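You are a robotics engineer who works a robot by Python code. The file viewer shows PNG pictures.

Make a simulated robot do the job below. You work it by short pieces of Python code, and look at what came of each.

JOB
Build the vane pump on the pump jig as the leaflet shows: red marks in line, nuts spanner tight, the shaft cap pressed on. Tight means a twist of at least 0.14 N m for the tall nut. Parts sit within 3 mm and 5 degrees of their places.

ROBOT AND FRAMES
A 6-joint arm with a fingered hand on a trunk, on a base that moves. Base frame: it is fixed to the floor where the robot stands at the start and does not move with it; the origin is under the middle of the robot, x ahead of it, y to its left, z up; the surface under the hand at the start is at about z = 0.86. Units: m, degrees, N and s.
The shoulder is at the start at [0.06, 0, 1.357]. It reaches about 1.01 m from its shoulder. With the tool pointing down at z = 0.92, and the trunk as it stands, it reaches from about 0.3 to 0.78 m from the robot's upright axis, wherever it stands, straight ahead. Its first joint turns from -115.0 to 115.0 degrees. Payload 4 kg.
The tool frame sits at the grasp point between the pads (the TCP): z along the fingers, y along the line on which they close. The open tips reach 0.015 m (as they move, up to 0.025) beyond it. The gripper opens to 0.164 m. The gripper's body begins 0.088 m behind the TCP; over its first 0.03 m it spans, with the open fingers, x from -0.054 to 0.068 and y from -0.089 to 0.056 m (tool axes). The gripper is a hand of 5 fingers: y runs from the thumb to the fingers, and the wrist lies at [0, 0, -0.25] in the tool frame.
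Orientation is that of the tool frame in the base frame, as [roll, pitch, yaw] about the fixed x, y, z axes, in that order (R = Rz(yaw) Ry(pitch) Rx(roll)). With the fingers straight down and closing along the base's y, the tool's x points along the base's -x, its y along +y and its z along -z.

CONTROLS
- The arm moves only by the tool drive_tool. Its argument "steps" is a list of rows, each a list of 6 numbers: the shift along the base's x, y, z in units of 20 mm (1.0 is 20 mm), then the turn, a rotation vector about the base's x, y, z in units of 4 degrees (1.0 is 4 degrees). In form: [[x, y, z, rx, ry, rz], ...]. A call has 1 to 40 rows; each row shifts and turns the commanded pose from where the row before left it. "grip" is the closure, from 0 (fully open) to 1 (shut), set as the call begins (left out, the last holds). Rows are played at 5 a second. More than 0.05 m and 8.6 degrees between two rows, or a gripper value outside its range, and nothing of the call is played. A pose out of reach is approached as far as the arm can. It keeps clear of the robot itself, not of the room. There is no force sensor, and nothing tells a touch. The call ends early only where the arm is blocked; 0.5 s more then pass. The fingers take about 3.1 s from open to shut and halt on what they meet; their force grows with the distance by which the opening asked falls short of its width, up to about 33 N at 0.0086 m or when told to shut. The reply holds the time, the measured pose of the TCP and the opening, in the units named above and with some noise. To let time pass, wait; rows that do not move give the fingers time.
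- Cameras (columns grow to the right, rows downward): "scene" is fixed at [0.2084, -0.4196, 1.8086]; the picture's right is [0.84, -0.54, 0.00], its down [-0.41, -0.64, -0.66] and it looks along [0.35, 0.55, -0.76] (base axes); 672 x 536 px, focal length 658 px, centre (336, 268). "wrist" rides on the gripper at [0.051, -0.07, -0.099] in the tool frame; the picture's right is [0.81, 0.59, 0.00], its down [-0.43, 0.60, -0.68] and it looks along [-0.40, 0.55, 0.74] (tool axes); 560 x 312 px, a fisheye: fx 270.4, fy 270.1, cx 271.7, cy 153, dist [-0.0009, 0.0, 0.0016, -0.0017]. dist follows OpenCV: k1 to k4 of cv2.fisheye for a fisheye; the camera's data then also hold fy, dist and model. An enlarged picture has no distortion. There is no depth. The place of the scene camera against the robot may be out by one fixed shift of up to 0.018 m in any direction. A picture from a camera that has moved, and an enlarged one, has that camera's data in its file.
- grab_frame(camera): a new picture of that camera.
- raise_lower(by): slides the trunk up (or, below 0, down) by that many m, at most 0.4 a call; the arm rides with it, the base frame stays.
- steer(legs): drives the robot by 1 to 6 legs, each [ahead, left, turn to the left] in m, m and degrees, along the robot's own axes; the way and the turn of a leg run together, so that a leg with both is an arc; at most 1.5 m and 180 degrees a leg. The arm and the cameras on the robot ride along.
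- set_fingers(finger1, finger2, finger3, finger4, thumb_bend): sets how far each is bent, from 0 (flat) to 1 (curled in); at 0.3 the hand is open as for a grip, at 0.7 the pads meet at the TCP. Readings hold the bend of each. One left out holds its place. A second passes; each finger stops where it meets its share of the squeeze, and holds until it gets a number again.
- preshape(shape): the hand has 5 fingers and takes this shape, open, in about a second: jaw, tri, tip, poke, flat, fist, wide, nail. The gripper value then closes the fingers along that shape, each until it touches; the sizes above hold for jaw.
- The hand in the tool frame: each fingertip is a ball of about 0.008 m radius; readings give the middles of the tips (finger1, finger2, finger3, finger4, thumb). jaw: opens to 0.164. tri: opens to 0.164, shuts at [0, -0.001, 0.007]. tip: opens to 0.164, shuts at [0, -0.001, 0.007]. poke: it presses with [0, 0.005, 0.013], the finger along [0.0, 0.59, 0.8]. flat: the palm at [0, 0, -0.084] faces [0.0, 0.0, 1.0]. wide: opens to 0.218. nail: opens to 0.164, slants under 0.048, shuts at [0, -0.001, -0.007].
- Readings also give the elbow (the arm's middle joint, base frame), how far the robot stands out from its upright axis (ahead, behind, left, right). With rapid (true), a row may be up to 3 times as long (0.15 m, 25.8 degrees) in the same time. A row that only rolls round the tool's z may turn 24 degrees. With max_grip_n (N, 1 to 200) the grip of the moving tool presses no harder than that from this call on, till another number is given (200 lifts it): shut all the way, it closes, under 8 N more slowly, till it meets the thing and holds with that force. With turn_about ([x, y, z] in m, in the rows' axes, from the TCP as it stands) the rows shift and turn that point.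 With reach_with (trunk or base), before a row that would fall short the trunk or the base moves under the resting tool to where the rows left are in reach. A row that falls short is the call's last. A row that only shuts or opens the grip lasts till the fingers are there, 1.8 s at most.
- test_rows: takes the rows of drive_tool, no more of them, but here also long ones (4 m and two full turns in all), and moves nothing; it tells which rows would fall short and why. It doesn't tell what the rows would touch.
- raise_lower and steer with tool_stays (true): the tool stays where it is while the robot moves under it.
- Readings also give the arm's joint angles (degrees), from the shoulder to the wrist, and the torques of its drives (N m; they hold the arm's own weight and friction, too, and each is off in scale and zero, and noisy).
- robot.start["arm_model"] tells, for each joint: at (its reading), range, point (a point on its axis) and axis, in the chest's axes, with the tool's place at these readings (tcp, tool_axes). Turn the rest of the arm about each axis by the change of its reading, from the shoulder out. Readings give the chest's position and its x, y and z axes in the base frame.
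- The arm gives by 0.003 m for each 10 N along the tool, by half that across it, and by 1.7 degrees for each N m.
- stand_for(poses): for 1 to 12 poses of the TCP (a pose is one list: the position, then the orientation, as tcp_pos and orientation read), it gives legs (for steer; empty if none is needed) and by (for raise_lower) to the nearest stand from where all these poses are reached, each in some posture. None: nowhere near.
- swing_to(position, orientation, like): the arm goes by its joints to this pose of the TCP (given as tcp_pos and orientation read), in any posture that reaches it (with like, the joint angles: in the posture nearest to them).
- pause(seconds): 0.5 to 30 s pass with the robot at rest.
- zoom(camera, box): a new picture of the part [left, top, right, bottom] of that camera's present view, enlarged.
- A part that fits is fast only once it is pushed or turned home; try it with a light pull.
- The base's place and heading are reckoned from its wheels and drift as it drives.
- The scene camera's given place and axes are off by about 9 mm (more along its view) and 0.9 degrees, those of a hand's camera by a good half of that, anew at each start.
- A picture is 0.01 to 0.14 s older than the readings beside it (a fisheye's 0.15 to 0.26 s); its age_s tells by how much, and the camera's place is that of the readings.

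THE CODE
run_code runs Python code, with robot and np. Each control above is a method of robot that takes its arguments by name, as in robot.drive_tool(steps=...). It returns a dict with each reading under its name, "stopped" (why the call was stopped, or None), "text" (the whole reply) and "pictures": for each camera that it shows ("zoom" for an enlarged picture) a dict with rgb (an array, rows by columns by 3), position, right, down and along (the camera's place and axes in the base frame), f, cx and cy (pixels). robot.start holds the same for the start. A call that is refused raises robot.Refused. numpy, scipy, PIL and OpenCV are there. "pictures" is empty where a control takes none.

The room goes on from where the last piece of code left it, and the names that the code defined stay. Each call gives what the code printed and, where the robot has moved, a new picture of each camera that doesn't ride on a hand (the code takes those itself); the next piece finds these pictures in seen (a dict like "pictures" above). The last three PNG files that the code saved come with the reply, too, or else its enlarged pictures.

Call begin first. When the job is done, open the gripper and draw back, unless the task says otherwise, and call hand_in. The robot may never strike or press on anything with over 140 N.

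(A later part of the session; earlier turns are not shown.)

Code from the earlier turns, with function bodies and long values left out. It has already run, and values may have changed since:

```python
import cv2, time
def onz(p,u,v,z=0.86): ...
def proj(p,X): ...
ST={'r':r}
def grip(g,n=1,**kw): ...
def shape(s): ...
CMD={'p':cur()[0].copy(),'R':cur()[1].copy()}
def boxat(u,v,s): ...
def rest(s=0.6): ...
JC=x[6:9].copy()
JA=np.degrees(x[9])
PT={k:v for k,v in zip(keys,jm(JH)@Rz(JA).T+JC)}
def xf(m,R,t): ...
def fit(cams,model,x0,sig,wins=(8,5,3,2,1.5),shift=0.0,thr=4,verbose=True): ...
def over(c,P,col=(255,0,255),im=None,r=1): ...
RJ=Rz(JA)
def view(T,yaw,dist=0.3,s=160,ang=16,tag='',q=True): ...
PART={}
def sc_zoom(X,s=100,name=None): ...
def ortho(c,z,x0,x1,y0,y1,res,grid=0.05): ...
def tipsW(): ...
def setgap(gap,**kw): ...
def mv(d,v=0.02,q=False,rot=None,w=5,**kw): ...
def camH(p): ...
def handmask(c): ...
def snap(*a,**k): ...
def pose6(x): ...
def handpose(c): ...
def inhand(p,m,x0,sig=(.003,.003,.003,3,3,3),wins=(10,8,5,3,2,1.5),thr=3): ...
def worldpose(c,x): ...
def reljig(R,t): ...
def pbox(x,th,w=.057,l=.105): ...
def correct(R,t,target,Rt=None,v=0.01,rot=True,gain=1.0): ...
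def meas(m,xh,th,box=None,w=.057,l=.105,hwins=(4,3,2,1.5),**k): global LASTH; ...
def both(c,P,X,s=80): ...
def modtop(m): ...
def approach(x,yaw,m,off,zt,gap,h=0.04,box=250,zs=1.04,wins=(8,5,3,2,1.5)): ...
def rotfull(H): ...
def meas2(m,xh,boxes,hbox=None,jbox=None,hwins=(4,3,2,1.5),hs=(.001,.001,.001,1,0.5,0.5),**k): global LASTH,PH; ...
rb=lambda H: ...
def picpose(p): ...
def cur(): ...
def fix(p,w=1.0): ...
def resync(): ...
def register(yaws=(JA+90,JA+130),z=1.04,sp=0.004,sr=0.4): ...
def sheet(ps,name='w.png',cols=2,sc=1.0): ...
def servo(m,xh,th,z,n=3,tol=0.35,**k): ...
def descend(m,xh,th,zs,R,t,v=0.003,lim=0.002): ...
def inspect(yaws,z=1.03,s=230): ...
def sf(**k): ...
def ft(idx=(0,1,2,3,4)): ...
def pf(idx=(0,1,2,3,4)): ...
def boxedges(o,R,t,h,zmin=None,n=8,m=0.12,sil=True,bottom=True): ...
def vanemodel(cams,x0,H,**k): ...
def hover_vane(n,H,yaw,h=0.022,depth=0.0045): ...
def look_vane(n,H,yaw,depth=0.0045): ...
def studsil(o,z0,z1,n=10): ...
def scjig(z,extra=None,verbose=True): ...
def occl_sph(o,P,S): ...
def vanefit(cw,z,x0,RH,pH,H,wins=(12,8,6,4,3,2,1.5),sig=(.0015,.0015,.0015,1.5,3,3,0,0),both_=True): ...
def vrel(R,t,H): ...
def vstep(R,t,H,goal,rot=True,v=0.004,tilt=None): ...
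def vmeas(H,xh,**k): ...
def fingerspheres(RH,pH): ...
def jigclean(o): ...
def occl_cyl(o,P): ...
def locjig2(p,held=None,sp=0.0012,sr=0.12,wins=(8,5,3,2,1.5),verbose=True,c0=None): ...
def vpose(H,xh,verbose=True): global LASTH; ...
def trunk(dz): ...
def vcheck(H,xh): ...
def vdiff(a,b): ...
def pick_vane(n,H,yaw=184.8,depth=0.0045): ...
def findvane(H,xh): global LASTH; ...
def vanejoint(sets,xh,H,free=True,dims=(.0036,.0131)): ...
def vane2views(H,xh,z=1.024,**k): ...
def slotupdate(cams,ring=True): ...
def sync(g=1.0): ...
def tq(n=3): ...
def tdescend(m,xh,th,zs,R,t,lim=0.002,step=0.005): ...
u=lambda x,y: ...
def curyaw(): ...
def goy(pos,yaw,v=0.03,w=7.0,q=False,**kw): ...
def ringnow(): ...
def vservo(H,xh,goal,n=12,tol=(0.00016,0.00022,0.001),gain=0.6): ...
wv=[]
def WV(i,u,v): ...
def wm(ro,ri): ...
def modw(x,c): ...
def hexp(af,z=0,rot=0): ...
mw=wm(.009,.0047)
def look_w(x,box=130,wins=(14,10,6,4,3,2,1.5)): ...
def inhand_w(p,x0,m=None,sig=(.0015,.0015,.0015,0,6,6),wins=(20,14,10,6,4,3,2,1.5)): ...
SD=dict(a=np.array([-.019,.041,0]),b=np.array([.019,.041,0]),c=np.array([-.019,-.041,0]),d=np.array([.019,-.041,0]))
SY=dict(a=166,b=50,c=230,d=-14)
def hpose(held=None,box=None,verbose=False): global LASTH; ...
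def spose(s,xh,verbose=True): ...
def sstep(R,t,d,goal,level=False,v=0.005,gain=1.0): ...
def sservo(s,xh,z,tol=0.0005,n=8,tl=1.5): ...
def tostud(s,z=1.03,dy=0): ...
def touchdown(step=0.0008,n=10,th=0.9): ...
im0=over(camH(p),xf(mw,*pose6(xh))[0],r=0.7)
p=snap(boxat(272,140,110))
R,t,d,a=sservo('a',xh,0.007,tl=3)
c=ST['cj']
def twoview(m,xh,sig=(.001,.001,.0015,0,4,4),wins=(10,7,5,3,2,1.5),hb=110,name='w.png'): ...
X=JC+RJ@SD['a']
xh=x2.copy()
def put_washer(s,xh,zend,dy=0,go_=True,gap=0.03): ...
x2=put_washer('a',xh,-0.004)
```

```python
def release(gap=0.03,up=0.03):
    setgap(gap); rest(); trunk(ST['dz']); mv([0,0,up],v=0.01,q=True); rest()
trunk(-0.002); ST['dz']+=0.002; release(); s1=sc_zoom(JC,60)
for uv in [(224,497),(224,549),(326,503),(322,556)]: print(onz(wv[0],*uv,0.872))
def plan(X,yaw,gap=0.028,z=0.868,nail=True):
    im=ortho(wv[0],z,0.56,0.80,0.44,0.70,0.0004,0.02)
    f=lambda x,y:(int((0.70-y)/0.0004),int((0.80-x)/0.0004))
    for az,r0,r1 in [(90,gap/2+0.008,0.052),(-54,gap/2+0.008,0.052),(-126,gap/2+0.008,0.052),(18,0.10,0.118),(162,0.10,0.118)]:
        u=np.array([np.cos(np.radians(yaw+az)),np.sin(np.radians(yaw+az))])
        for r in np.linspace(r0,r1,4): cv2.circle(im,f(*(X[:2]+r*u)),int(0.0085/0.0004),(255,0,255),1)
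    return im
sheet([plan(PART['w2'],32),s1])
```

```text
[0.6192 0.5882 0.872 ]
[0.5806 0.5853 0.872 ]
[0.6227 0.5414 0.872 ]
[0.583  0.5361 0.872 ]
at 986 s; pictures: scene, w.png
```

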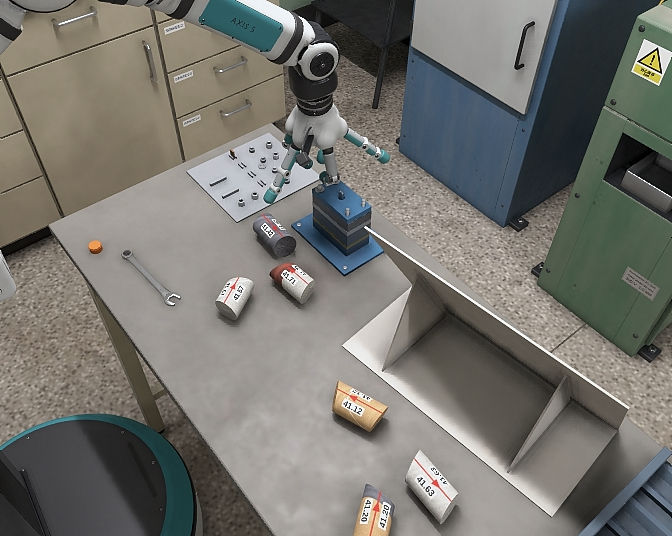

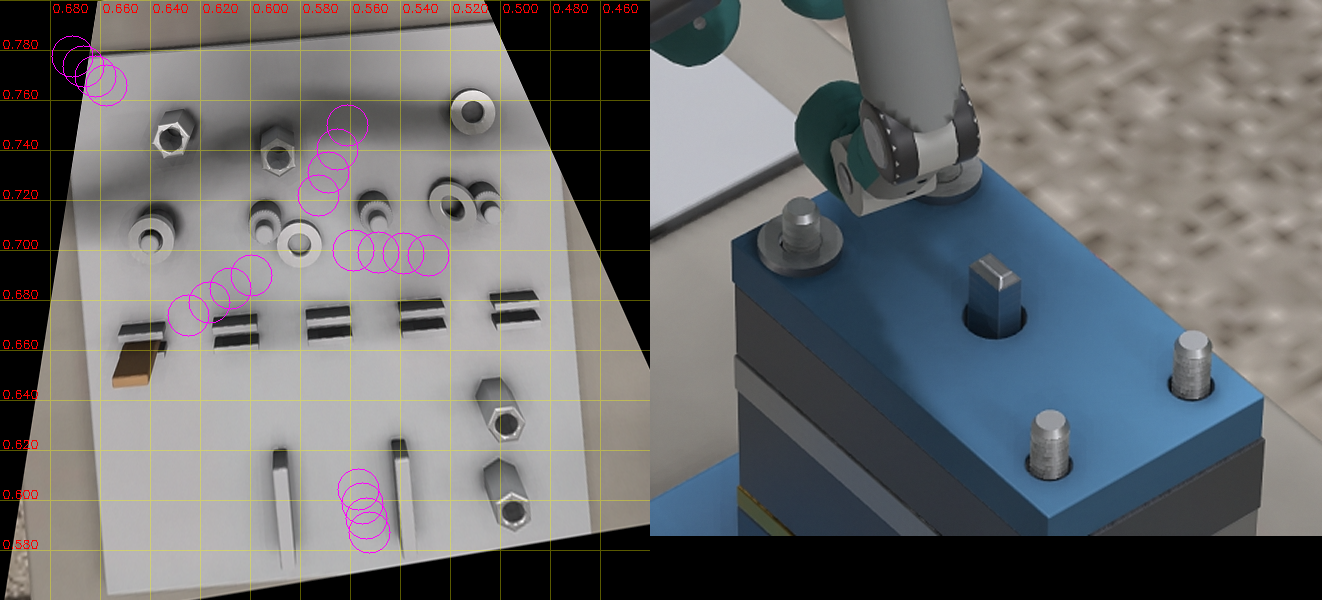

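```python
x=PART['w2']; mv([0,0,0.01],q=True); goy([x[0],x[1],1.02],31,q=True); setgap(0.027); rest(); pf()
goy([x[0],x[1],0.885],31,v=0.015,q=True)
c,xx,pH=look_w(x); d=np.r_[xx[:2],0.868]-pH; print(d*1000)
z=sc_zoom(x[:3]+[-0.02,0.02,0.02],90)
u=np.array([np.cos(np.radians(121)),np.sin(np.radians(121)),0])
G=np.array([pH+u*r+[0,0,h] for r in np.arange(0.02,0.081,0.01) for h in np.arange(0,0.051,0.01)])
sheet([over(c,modw(xx,c)[0],r=0.6),over(z,G,r=1)])
```

```text
bend [0.02, 0.7, 0.7, 0.0, 0.57] [109.5 -34.9  -7.9] [12.7 17.2 -7.8] [-12.8  17.4  -7. ] [-112.6  -35.7  -11.4] [ -0.5 -21.1  -7.5]
fit [ 0.7009  0.5806  0.8667 -0.2524 -0.4088  0.009   0.0047] n 41/52 med 0.27 inl 0.71
[ -0.1709  -0.7641 -16.1917]
at 997 s; pictures: scene, w.png
```

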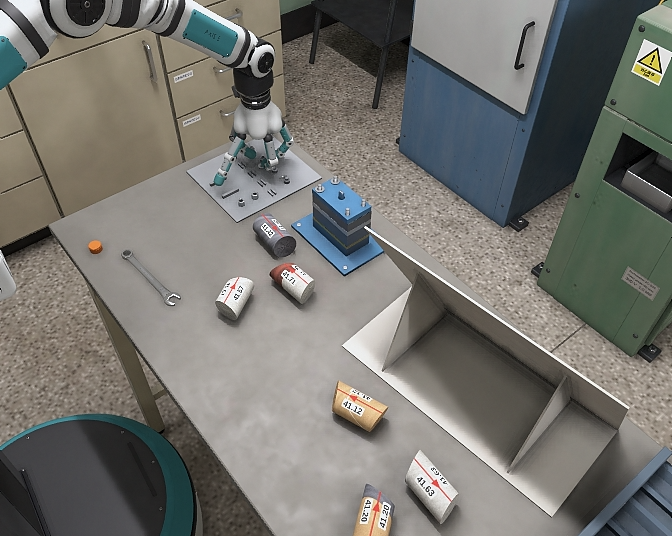

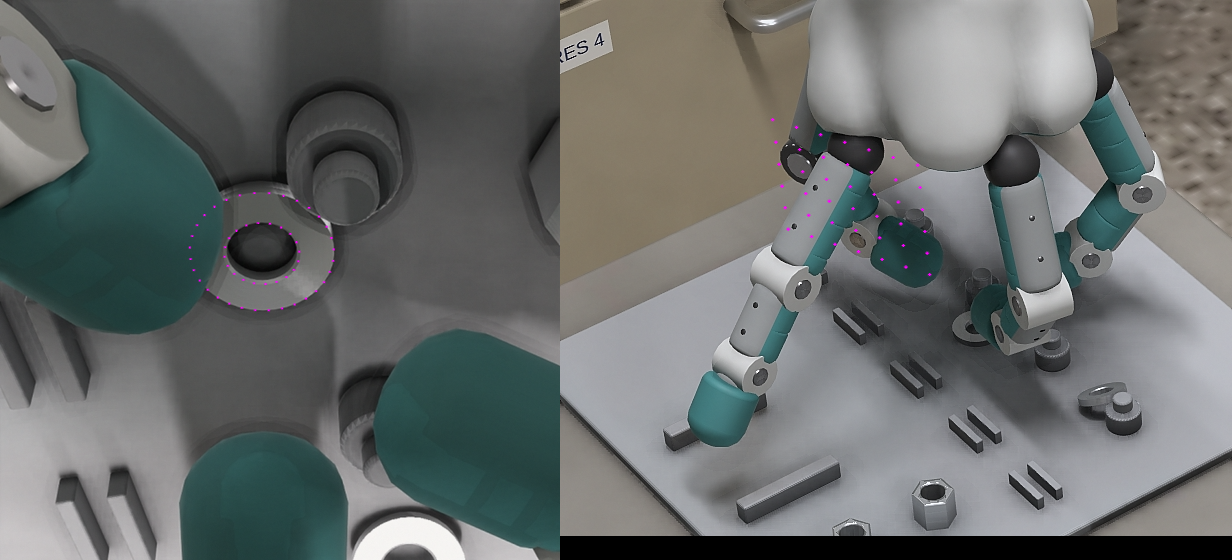

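```python
def nailpick(xx,d,th=0.9):
    if np.hypot(*d[:2])>0.0009: mv(np.r_[d[:2],0],q=True)
    trunk(d[2]*0.6); trunk(d[2]*0.4); c,xx,pH=look_w(xx,wins=(8,6,4,3,2,1.5)); print((xx[:3]-pH)*1000)
    ok=touchdown(th=th)
    a=snap(boxat(272,140,110))
    r=grip(1.0,n=4,max_grip_n=5); rest(0.8); print(r['finger_gap'],tq(1)); pf()
    b=snap(boxat(272,140,110))
    mv([0,0,0.024],v=0.008,q=True); rest(); pf(); trunk(0.02); rest()
    p=snap(boxat(272,140,110))
    sheet([a,b,p,sc_zoom(CMD['p']-[0,0,0.03],90)],cols=4); return p
p=nailpick(xx,d)
```

```text
fit [ 0.7001  0.5806  0.8662 -0.2524 -0.4088  0.009   0.0047] n 41/52 med 0.34 inl 0.83
[-0.3071 -0.685  -0.6887]
  z 0.8672 dJ2 0.01 dJ4 0.01 [-0.0109 -0.0078 -0.007  -0.0114 -0.0075]
  z 0.8672 dJ2 -0.03 dJ4 -0.02 [-0.0109 -0.0078 -0.007  -0.0114 -0.0075]
  z 0.8646 dJ2 -0.11 dJ4 -0.03 [-0.0109 -0.0078 -0.007  -0.0114 -0.0075]
  z 0.8662 dJ2 1.75 dJ4 1.15 [-0.0109 -0.0078 -0.0081 -0.0114 -0.0074]
0.0124 [  1.7  -21.36   0.72  -6.79   0.08  -0.03   0.23]
bend [0.13, 0.73, 0.72, 0.12, 0.61] [103.2 -34.   -3.2] [ 8.2 11.5 -8.2] [-9.5 11.5 -6.4] [-105.3  -33.4   -4. ] [  0.3 -13.6  -7.2]
bend [0.18, 0.73, 0.72, 0.16, 0.61] [ 97.2 -31.4   2.8] [ 8.2 11.5 -8.2] [-8.5 12.4 -7.1] [-100.5  -32.7    0.7] [  0.3 -13.6  -7.2]
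at 1012 s; pictures: scene, w.png
```

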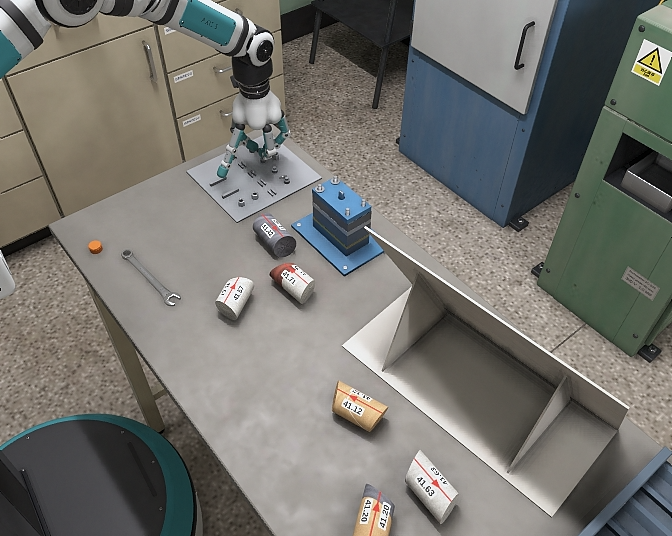

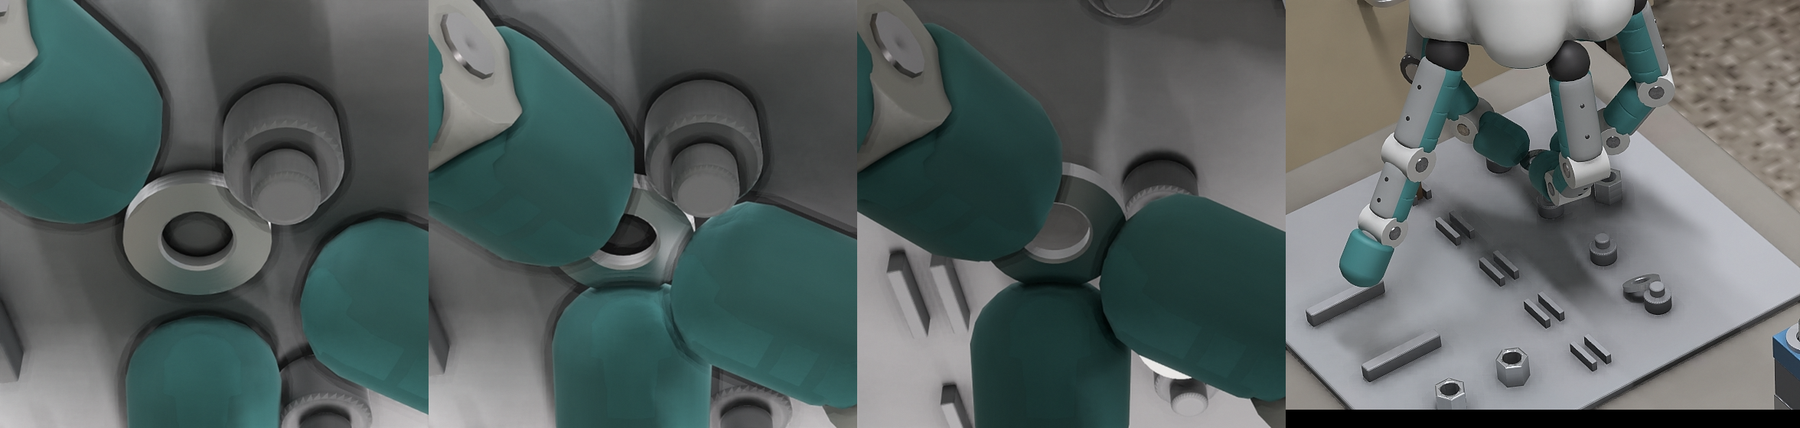

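```python
mv([0,0,1.025-CMD['p'][2]],q=True); X=JC+RJ@SD['a']; goy([X[0],X[1],1.025],98,q=True); goy([X[0],X[1],1.005],98,q=True)
xh=twoview(mw,np.array([-0.0012,0.0003,0.003,0,2,2]),name='a.png')
x2=put_washer('d',xh,-0.004)
```

```text
two views [-0.28  0.6   2.03] [ 0.   2.6 -3.5] n 38/104 med 0.24 inl 0.74 [0.07 0.03 0.05]
  at stud d [ 0.49 -0.47 24.89] tilt [-4.1 -1.4] tq [0.4, -25.36, 0.45, -9.88, 0.39, -0.13, 0.23]
  at stud d [-0.81  0.3   7.72] tilt [-0.1  0.1] tq [0.39, -26.12, 0.45, -10.07, 0.45, -0.06, 0.24]
  at stud d [-0.19 -0.43  6.76] tilt [-0.   0.1] tq [0.66, -25.77, 0.63, -10.21, 0.42, -0.05, 0.23]
  at stud d [0.14 0.44 6.56] tilt [-0.1 -0. ] tq [0.43, -25.81, 0.44, -10.13, 0.45, -0.07, 0.23]
  at stud d [0.16 0.43 6.58] tilt [-0.1  0. ] tq [0.68, -25.98, 0.41, -10.14, 0.45, -0.08, 0.24]
  at stud d [-0.03  0.39  7.56] tilt [-0.1 -0. ] tq [0.71, -25.89, 0.55, -10.14, 0.45, -0.08, 0.21]
  at stud d [-0.33  0.01 -4.56] tilt [-0.  0.] tq [0.57, -25.6, 0.46, -9.93, 0.38, 0.03, 0.26]
in hand mm [-0.18  0.68  2.09] deg [ 0.    2.84 -5.16] n 12/52 med 0.30 inl 0.67 sd [0.27 0.19 0.37] [0.   0.47 0.87]
at 1032 s; pictures: scene, a.png, w.png
```

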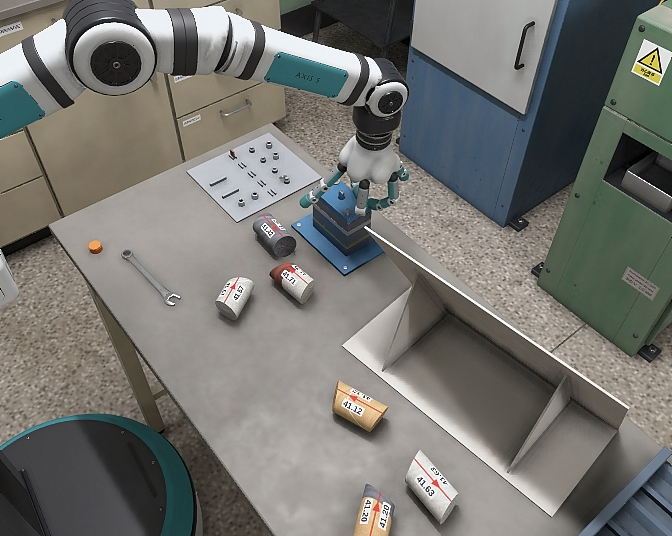

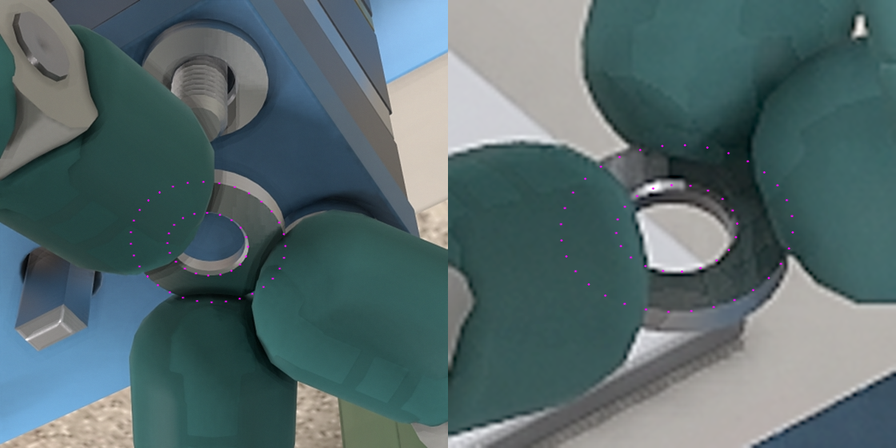

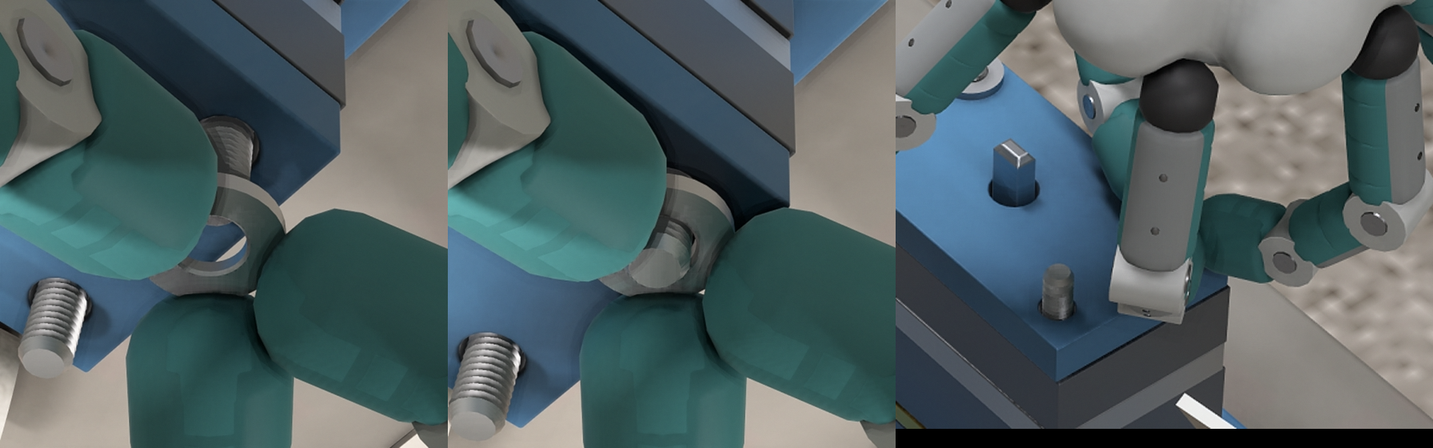

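```python
trunk(-0.0015); ST['dz']+=0.0015; release(); s1=sc_zoom(JC,60)
x=PART['w3']; mv([0,0,0.015],q=True); goy([x[0]+0.017,x[1]+0.003,1.02],92,q=True); shape('tri'); setgap(0.06); rest(); pf()
goy([x[0]+0.017,x[1]+0.003,0.90],92,v=0.015,q=True)
c,xx,pH=look_w(x,box=200); d=np.r_[xx[:2]+[0.017,0.003],0.8805]-pH; print(d*1000)
mv(d,v=0.005,q=True); rest(); sync(); print(tipsW()); a=snap(boxat(230,110,200))
mv([0.013,0.001,0],v=0.002,q=True); rest(); b=snap(boxat(230,110,200))
mv([-0.003,0,0],q=True); mv([0,0,0.03],v=0.01,q=True); rest(); c=fix(snap(boxat(240,100,150)))
sheet([s1,a,b,c],cols=4)
```

```text
bend [0.0, 0.55, 0.56, 0.0, 0.55] [113.2 -37.4 -11.3] [22.2 31.2  7.4] [-22.9  29.9   7.4] [-113.1  -37.7  -11.2] [ -0.4 -37.8   6.8]
fit [  0.7201   0.5209   0.8705 -29.7798   1.4549   0.0091   0.0045] n 51/52 med 0.20 inl 0.78
[  1.196    1.233  -16.3728]
[[0.6949 0.636  0.8948]
 [0.7669 0.5477 0.8759]
 [0.7673 0.5025 0.8759]
 [0.7032 0.4098 0.8947]
 [0.6988 0.5225 0.8767]]
at 1056 s; pictures: scene, w.png
```

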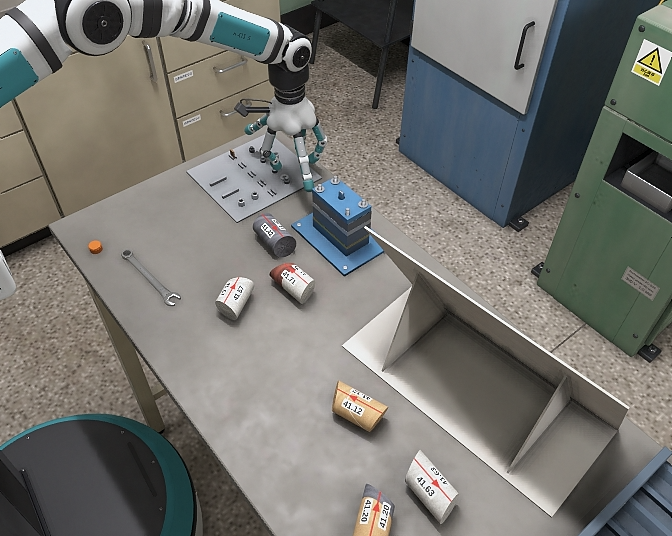

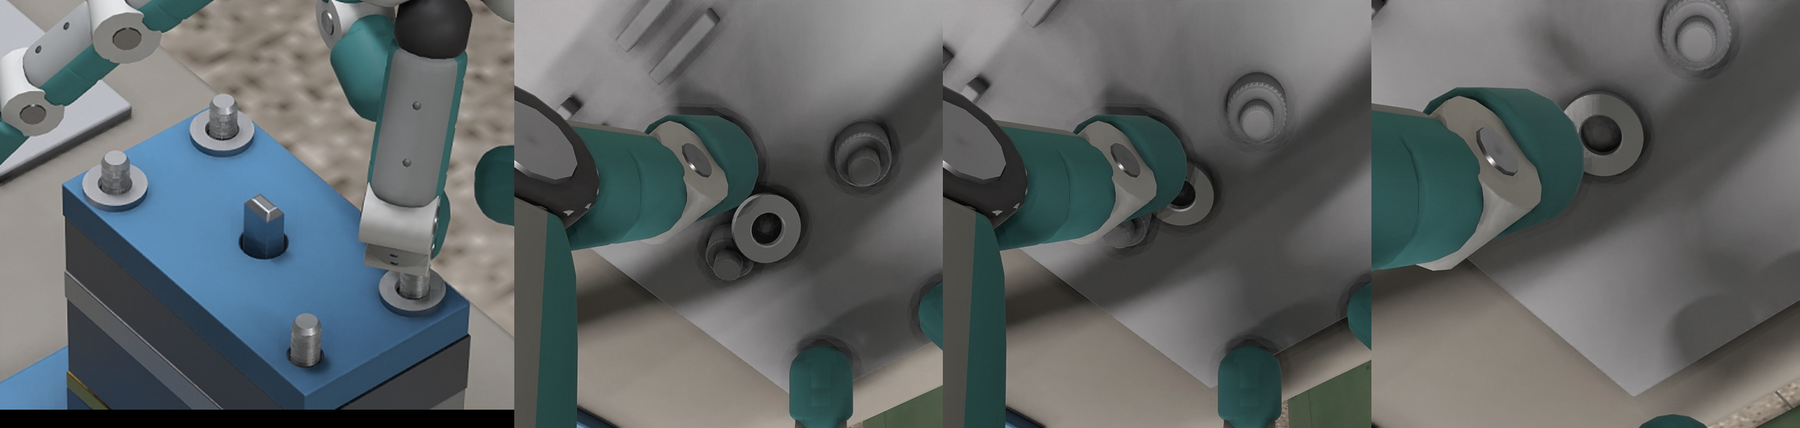

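```python
X=onz(c,(1601-1372)*560/428,133*560/428,0.8666); print(X)
w2v=[c]+[view(X,yaw,0.2,130,12) for yaw in (50,-30)]
xx,inf=fit(w2v,modw,[*X,0,0,.009,.0047],[.002,.002,.001,8,8,0,0],wins=(10,6,4,3,2,1.5),shift=0.0005); PART['w3b']=xx
print('peg4',(PT['p4']-xx[:3])*1000,'peg3',(PT['p3']-xx[:3])*1000)
sheet([over(k,modw(xx,k)[0],r=0.6) for k in inf['cams'][1:]]+[plan(xx,15)],cols=3,sc=0.9)
```

```text
[0.7225 0.5238 0.8666]
fit [0.7226 0.523  0.8677 0.0265 0.0741 0.009  0.0047] n 135/156 med 0.14 inl 0.95
peg4 [ -2.5392 -16.8167   7.3458] peg3 [-6.346  27.2782  7.3864]
at 1062 s; pictures: scene, w.png
```

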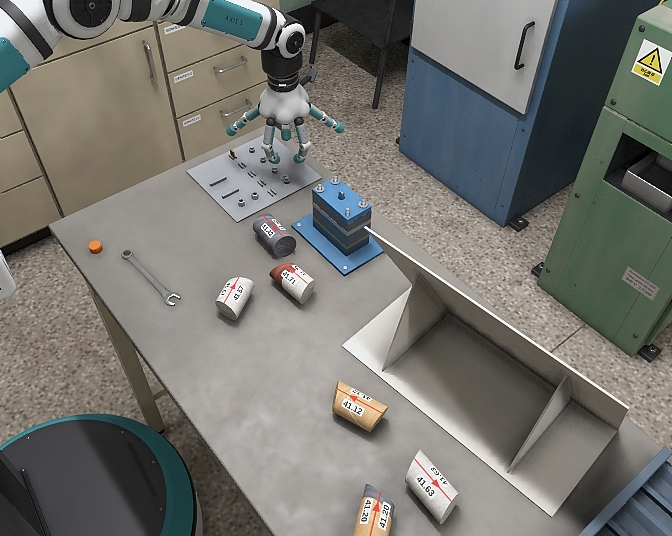

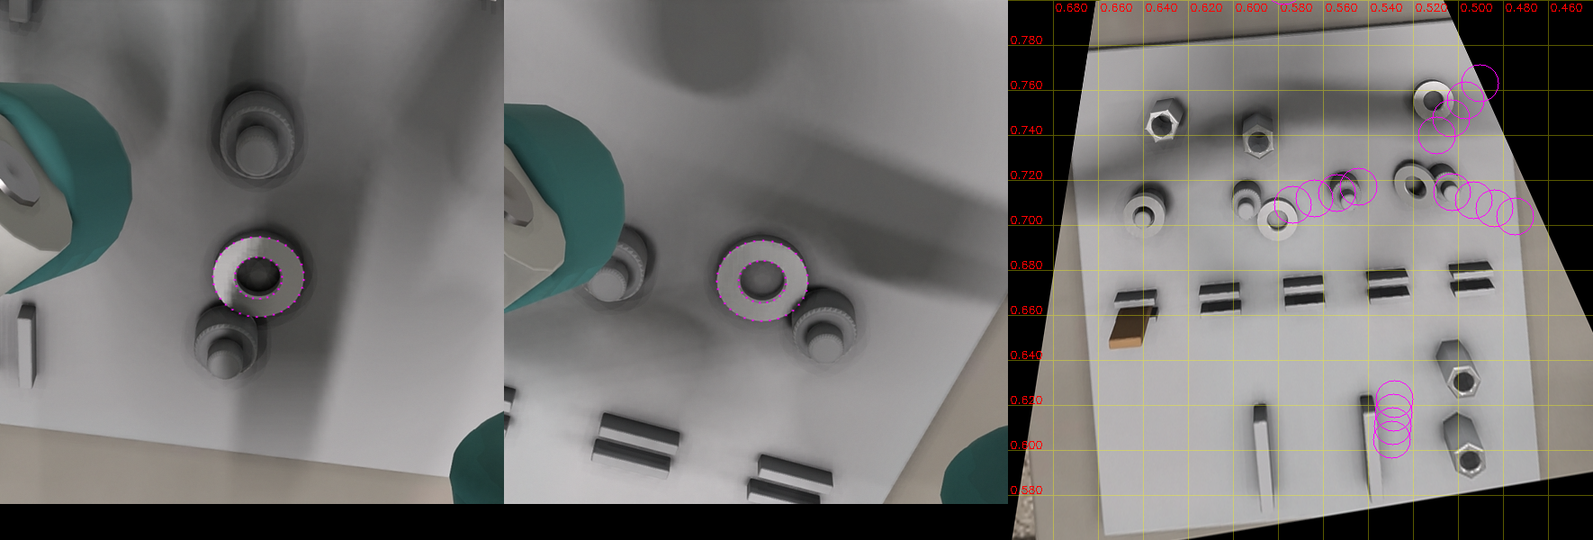

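```python
x=xx.copy(); x[2]=0.8668; x[3:5]=0
goy([x[0],x[1],1.0],92,q=True); shape('nail'); setgap(0.027); rest()
goy([x[0],x[1],0.885],92,v=0.015,q=True)
c,xx,pH=look_w(x); d=np.r_[xx[:2],0.868]-pH; print(d*1000)
assert np.hypot(*d[:2])<0.004
p=nailpick(xx,d)
```

```text
fit [0.7236 0.5229 0.8674 0.     0.     0.009  0.0047] n 30/52 med 0.41 inl 0.67
[  0.5883  -0.114  -16.2584]
fit [0.7238 0.5221 0.8677 0.     0.     0.009  0.0047] n 47/52 med 0.16 inl 0.79
[0.1592 0.4805 0.2323]
  z 0.8663 dJ2 -0.22 dJ4 0.05 [-0.0099 -0.0061 -0.0069 -0.0098 -0.0081]
  z 0.8663 dJ2 -0.11 dJ4 -0.24 [-0.0099 -0.0061 -0.0069 -0.0098 -0.0081]
  z 0.8651 dJ2 0.32 dJ4 0.09 [-0.0099 -0.0065 -0.0069 -0.0098 -0.0081]
  z 0.8654 dJ2 1.65 dJ4 0.73 [-0.0099 -0.0066 -0.008  -0.0098 -0.0069]
0.0132 [  0.6  -23.45   0.33  -8.29   0.16  -0.3    0.22]
bend [0.11, 0.73, 0.73, 0.17, 0.61] [106.  -34.4  -4.5] [ 8.4 11.7 -7.4] [-8.3 10.8 -7.2] [-100.8  -32.4   -0.6] [  0.8 -14.8  -8.6]
bend [0.15, 0.73, 0.73, 0.24, 0.61] [102.2 -32.3  -1.8] [ 8.4 11.7 -7.4] [-8.3 10.8 -7.2] [-92.8 -29.4   2.5] [  0.8 -14.8  -8.6]
at 1090 s; pictures: scene, w.png
```

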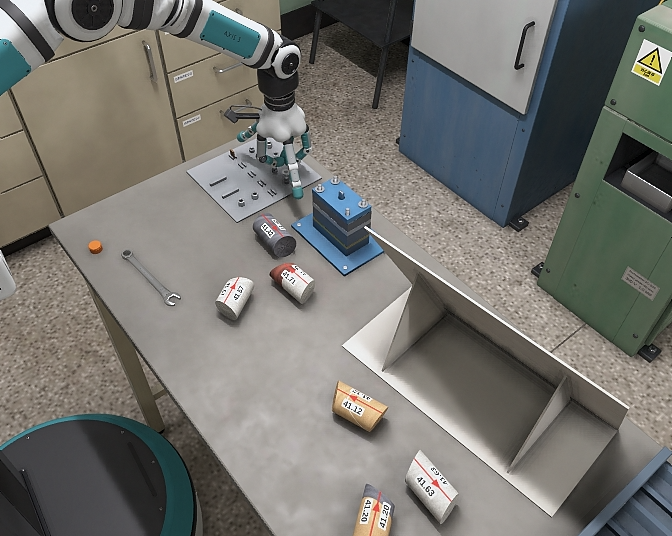

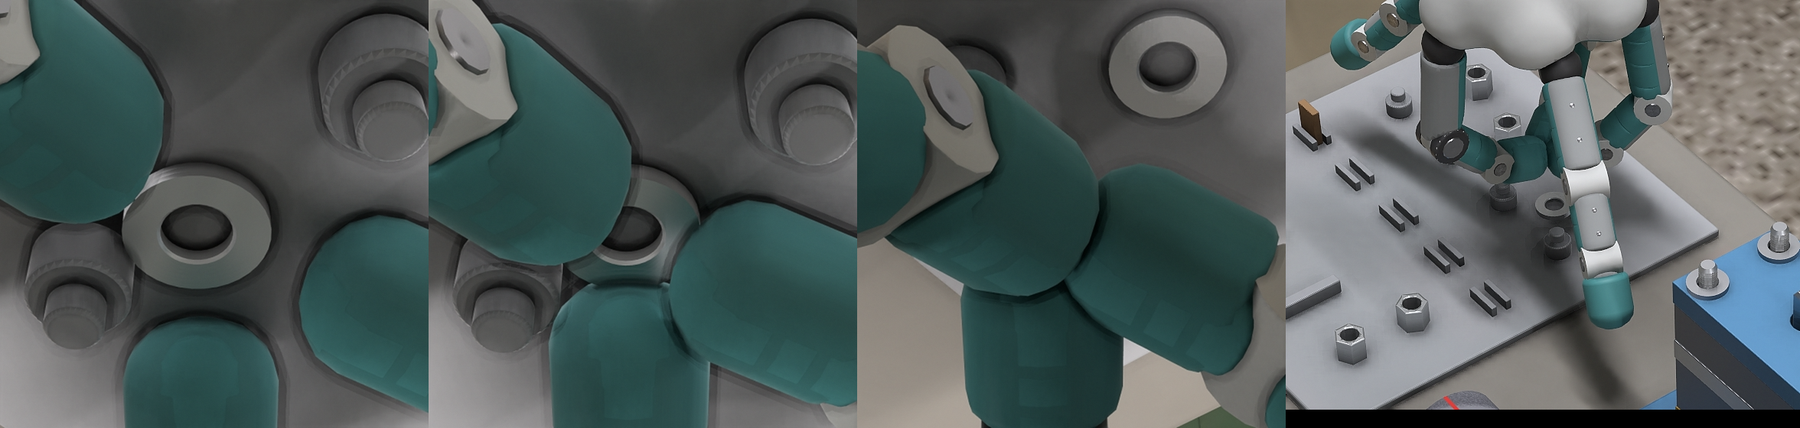

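```python
c=fix(p); X=onz(c,(1168-857)*560/428,68*560/428,0.8666); print(X)
setgap(0.027); mv([0,0,0.03],q=True)
w2v=[c]+[view(X,yaw,0.17,130,12) for yaw in (60,120)]
xx,inf=fit(w2v,modw,[*X,0,0,.009,.0047],[.002,.002,.001,8,8,0,0],wins=(10,6,4,3,2,1.5),shift=0.0005); PART['w3b']=xx
for k in ('p4','p3','n3'):
    v=PT[k]-xx[:3]; print(k,np.hypot(*v[:2])*1000,np.degrees(np.arctan2(v[1],v[0])))
sheet([over(k,modw(xx,k)[0],r=0.6) for k in inf['cams'][1:]]+[plan(xx,90)],cols=3,sc=0.9)
```

```text
[0.735  0.5363 0.8666]
fit [0.7337 0.5359 0.8672 0.1631 0.0421 0.009  0.0047] n 137/156 med 0.14 inl 0.88
p4 32.61575162756423 -114.72404864560276
p3 22.667069432201842 140.33269077949294
n3 53.56418601094572 81.61462260850043
at 1096 s; pictures: scene, w.png
```

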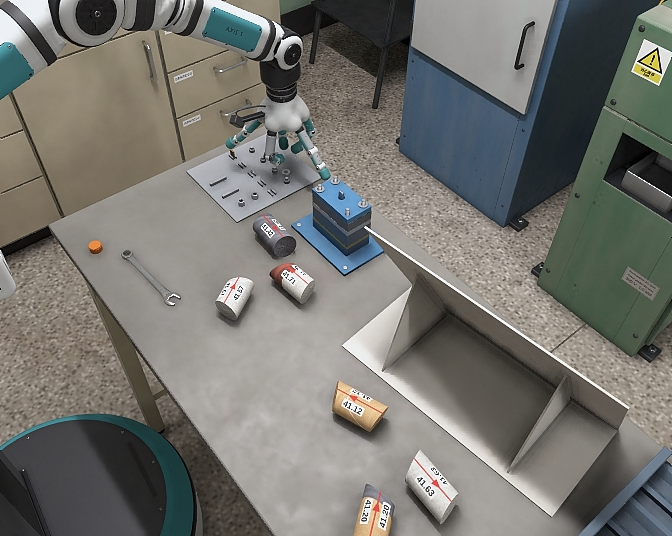

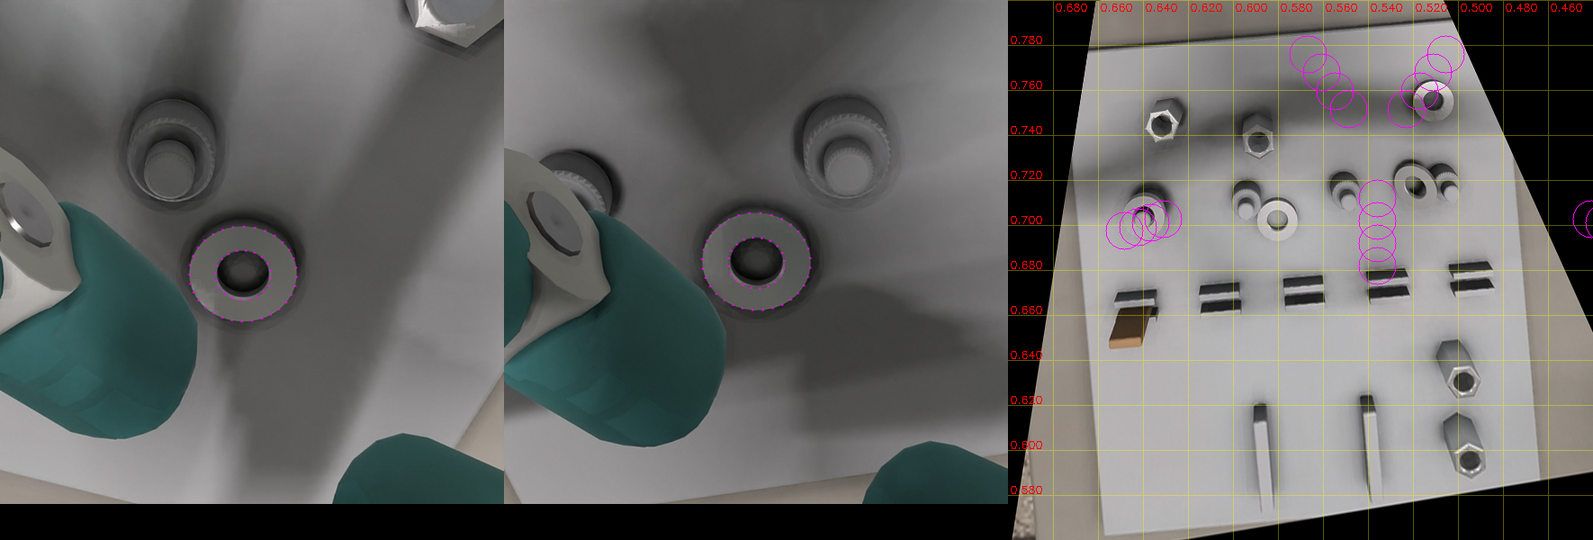

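```python
x=xx.copy(); x[2]=0.8668; x[3:5]=0
goy([x[0],x[1],0.90],99,q=True); goy([x[0],x[1],0.885],99,v=0.015,q=True)
c,xx,pH=look_w(x); d=np.r_[xx[:2],0.868]-pH; print(d*1000)
assert np.hypot(*d[:2])<0.004
if np.hypot(*d[:2])>0.0009: mv(np.r_[d[:2],0],q=True)
trunk(d[2]*0.6); trunk(d[2]*0.4); c,xx,pH=look_w(xx,wins=(8,6,4,3,2,1.5)); print((xx[:3]-pH)*1000)
touchdown(th=1.5)
r=grip(1.0,n=4,max_grip_n=5); rest(0.8); print(r['finger_gap'],tq(1)); pf()
ims=[snap(boxat(272,140,110))]
mv([0,0,0.006],v=0.003,q=True)
for i in range(3):
    rest(2.0); p=snap(boxat(272,140,110)); ims.append(p); pf((1,2,4)); xh=inhand_w(p,[-0.0005,0.0003,0.002,0,0,0],sig=(.0007,.0007,.0015,0,6,6))
sheet(ims,cols=4)
```

```text
fit [0.7342 0.5362 0.8668 0.     0.     0.009  0.0047] n 35/52 med 0.15 inl 0.86
[  1.0179  -1.9803 -15.7787]
fit [0.7347 0.5353 0.8673 0.     0.     0.009  0.0047] n 47/52 med 0.19 inl 0.85
[ 0.4361 -0.0321 -1.1623]
  z 0.8695 dJ2 0.13 dJ4 0.17 [-0.0089 -0.0062 -0.0076 -0.0112 -0.0074]
  z 0.8676 dJ2 -0.16 dJ4 0.07 [-0.0089 -0.0062 -0.0076 -0.0112 -0.0074]
  z 0.8672 dJ2 -0.13 dJ4 0.19 [-0.0089 -0.0062 -0.0076 -0.0112 -0.0074]
  z 0.8661 dJ2 0.02 dJ4 0.19 [-0.0089 -0.0062 -0.0079 -0.0112 -0.0074]
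  z 0.8661 dJ2 0.13 dJ4 0.09 [-0.0089 -0.0062 -0.0079 -0.0112 -0.0074]
  z 0.8659 dJ2 1.53 dJ4 0.68 [-0.0089 -0.0082 -0.0079 -0.0112 -0.0066]
0.0122 [  1.01 -22.43   0.51  -8.     0.08  -0.31   0.25]
bend [0.11, 0.73, 0.72, 0.19, 0.62] [106.2 -35.   -5. ] [ 8.  11.  -7.3] [-8.3 10.6 -7.1] [-97.7 -32.4   0.9] [  0.1 -12.9  -7. ]
bend [0.14, 0.72, 0.72, 0.21, 0.62] [ 8.  11.  -7.3] [-7.8 12.1 -6.6] [  0.1 -12.9  -7. ]
in hand mm [-0.46  1.15  0.62] deg [ 0.    4.46 -0.17] n 12/52 med 0.08 inl 0.92 sd [0.46 0.29 0.64] [0.   0.61 0.61]
bend [0.14, 0.72, 0.72, 0.21, 0.62] [ 9.2 12.4 -7.5] [-7.8 12.1 -6.6] [  0.1 -12.9  -7. ]
in hand mm [-0.18  1.32  0.53] deg [0.   1.3  2.03] n 14/52 med 0.06 inl 0.93 sd [0.44 0.27 0.61] [0.   0.53 0.5 ]
bend [0.14, 0.72, 0.72, 0.21, 0.62] [ 7.9 12.2 -6.4] [-7.8 12.1 -6.6] [  0.1 -12.9  -7. ]
in hand mm [-0.38  1.4   0.74] deg [0.   2.69 1.33] n 14/52 med 0.05 inl 0.93 sd [0.45 0.28 0.63] [0.   0.57 0.5 ]
at 1122 s; pictures: scene, w.png
```

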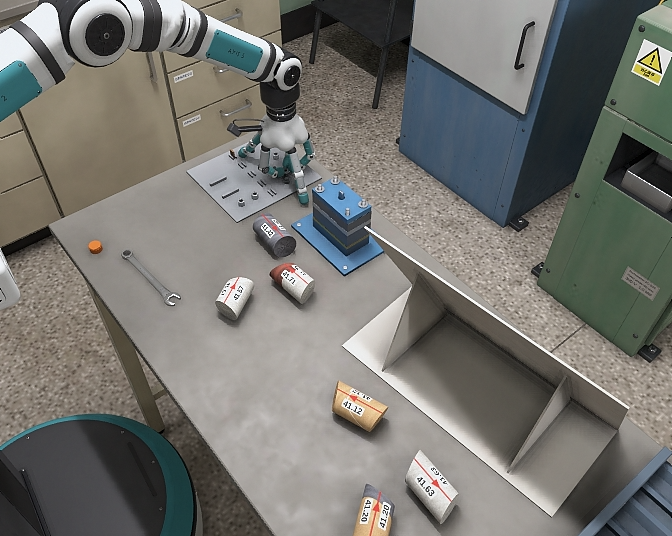

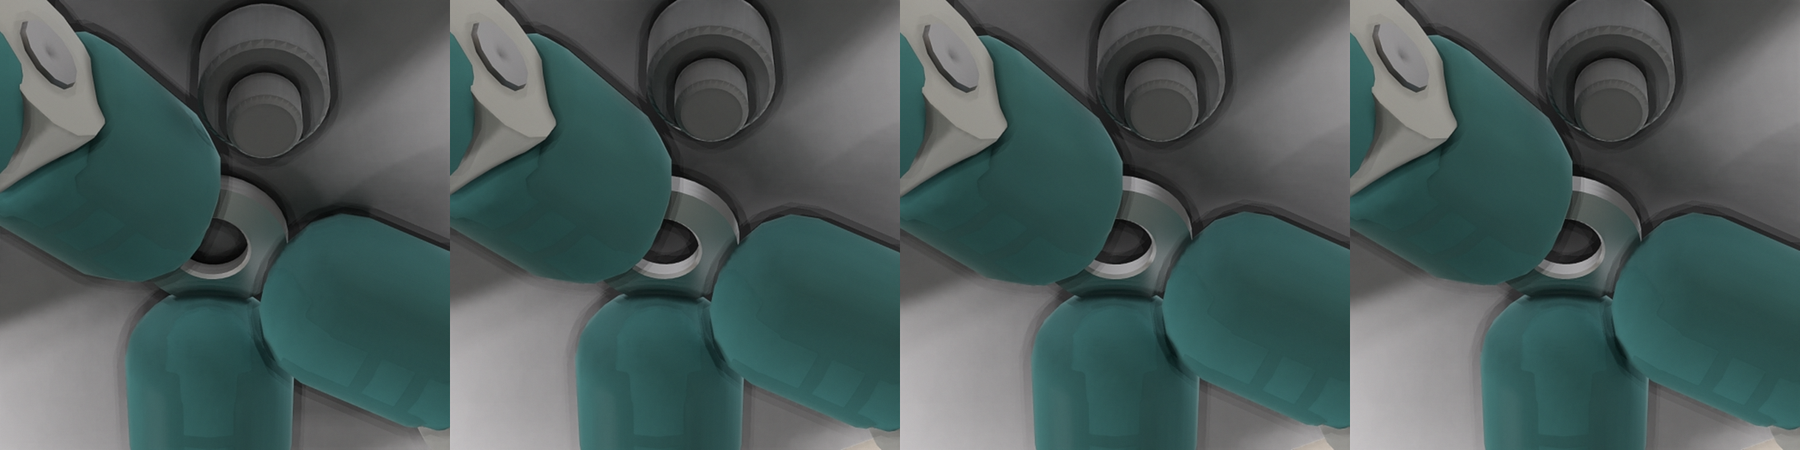

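```python
trunk(0.006); trunk(-0.006); trunk(0.004); r=rest(); print(r['finger_gap']); assert r['finger_gap']>0.009
mv([0,0,1.02-CMD['p'][2]],v=0.008,q=True); r=rest(); print(r['finger_gap']); assert r['finger_gap']>0.009
X=JC+RJ@SD['a']; goy([X[0],X[1],1.02],98,v=0.012,q=True); goy([X[0],X[1],1.005],98,v=0.008,q=True); print(ST['r']['finger_gap'])
xh=twoview(mw,np.array([-0.0008,0.0008,0.002,0,2,0]))
```

```text
0.01
0.0111
0.011
two views [-0.35  0.83  1.24] [ 0.  -6.4  3.4] n 32/104 med 0.28 inl 0.72 [0.05 0.03 0.05]
at 1135 s; pictures: scene, w.png
```

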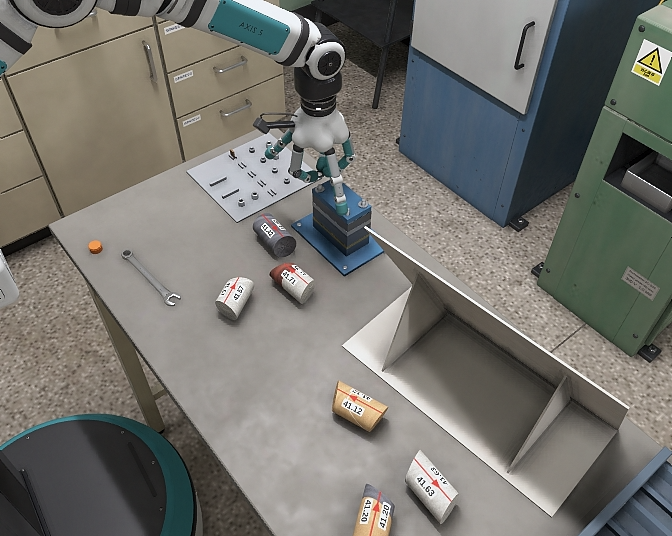

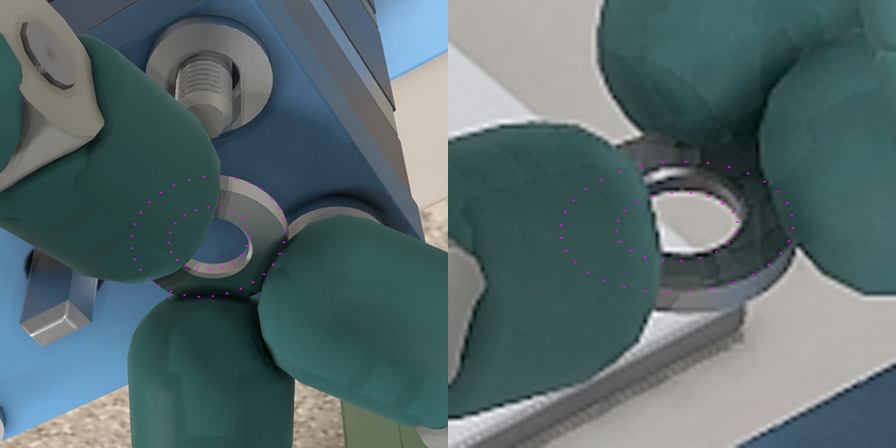

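```python
xh=twoview(mw,np.array([-0.0006,0.0008,0.0032,0,2,2]),wins=(5,4,3,2,1.5))
```

```text
two views [-0.31  0.71  2.53] [0.  1.3 4.4] n 35/104 med 0.19 inl 0.77 [0.05 0.03 0.05]
at 1135 s; pictures: scene, w.png
```

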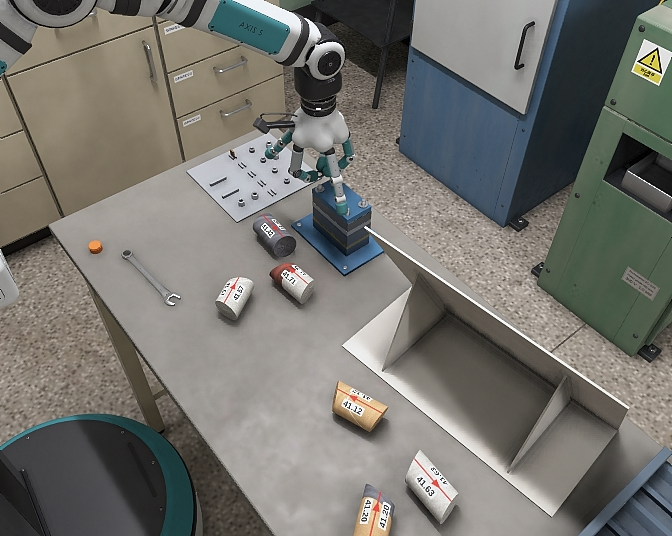

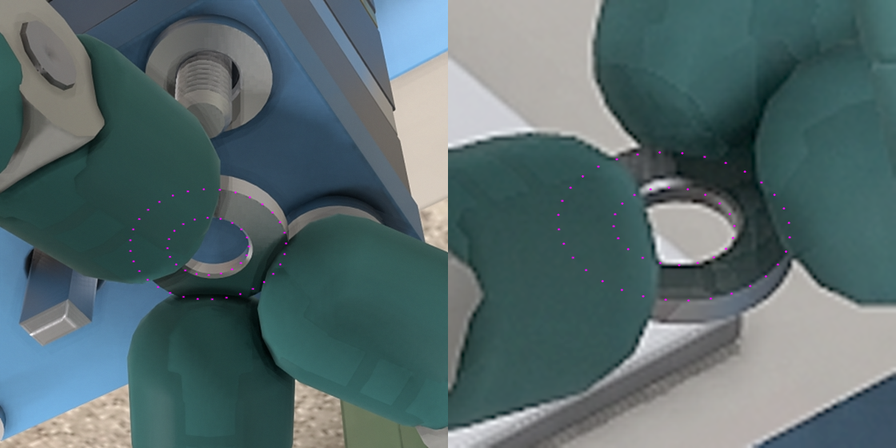

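```python
x2=put_washer('c',xh,-0.0045)
if abs(x2[2]-xh[2])<0.001:
    release(); mv([0,0,0.02],q=True); shape('tri'); setgap(0.06); goy([JC[0]-0.02,JC[1]+0.03,1.05],JA+90,q=True); rest()
    sheet([snap(boxat(272,130,200)),sc_zoom(JC,60)],name='b.png')
```

```text
at stud c [-0.78  1.87 27.51] tilt [-3.6 -2.5] tq [0.53, -23.73, 0.36, -9.98, 0.35, -0.16, 0.25]
  at stud c [-0.44 -0.37  6.55] tilt [-0.5  0.2] tq [0.42, -24.81, 0.46, -9.72, 0.35, -0.07, 0.22]
  at stud c [0.08 0.06 6.3 ] tilt [-0.3  0.2] tq [0.64, -24.56, 0.5, -9.84, 0.37, -0.05, 0.25]
  at stud c [-0.31 -0.02 -3.77] tilt [-0.4  0.1] tq [0.94, -24.21, 0.48, -9.27, 0.25, 0.39, 0.22]
in hand mm [-0.43  0.8   2.44] deg [ 0.   -0.3   1.44] n 14/52 med 0.33 inl 0.71 sd [0.27 0.19 0.37] [0.   0.45 0.5 ]
at 1160 s; pictures: scene, w.png, b.png
```

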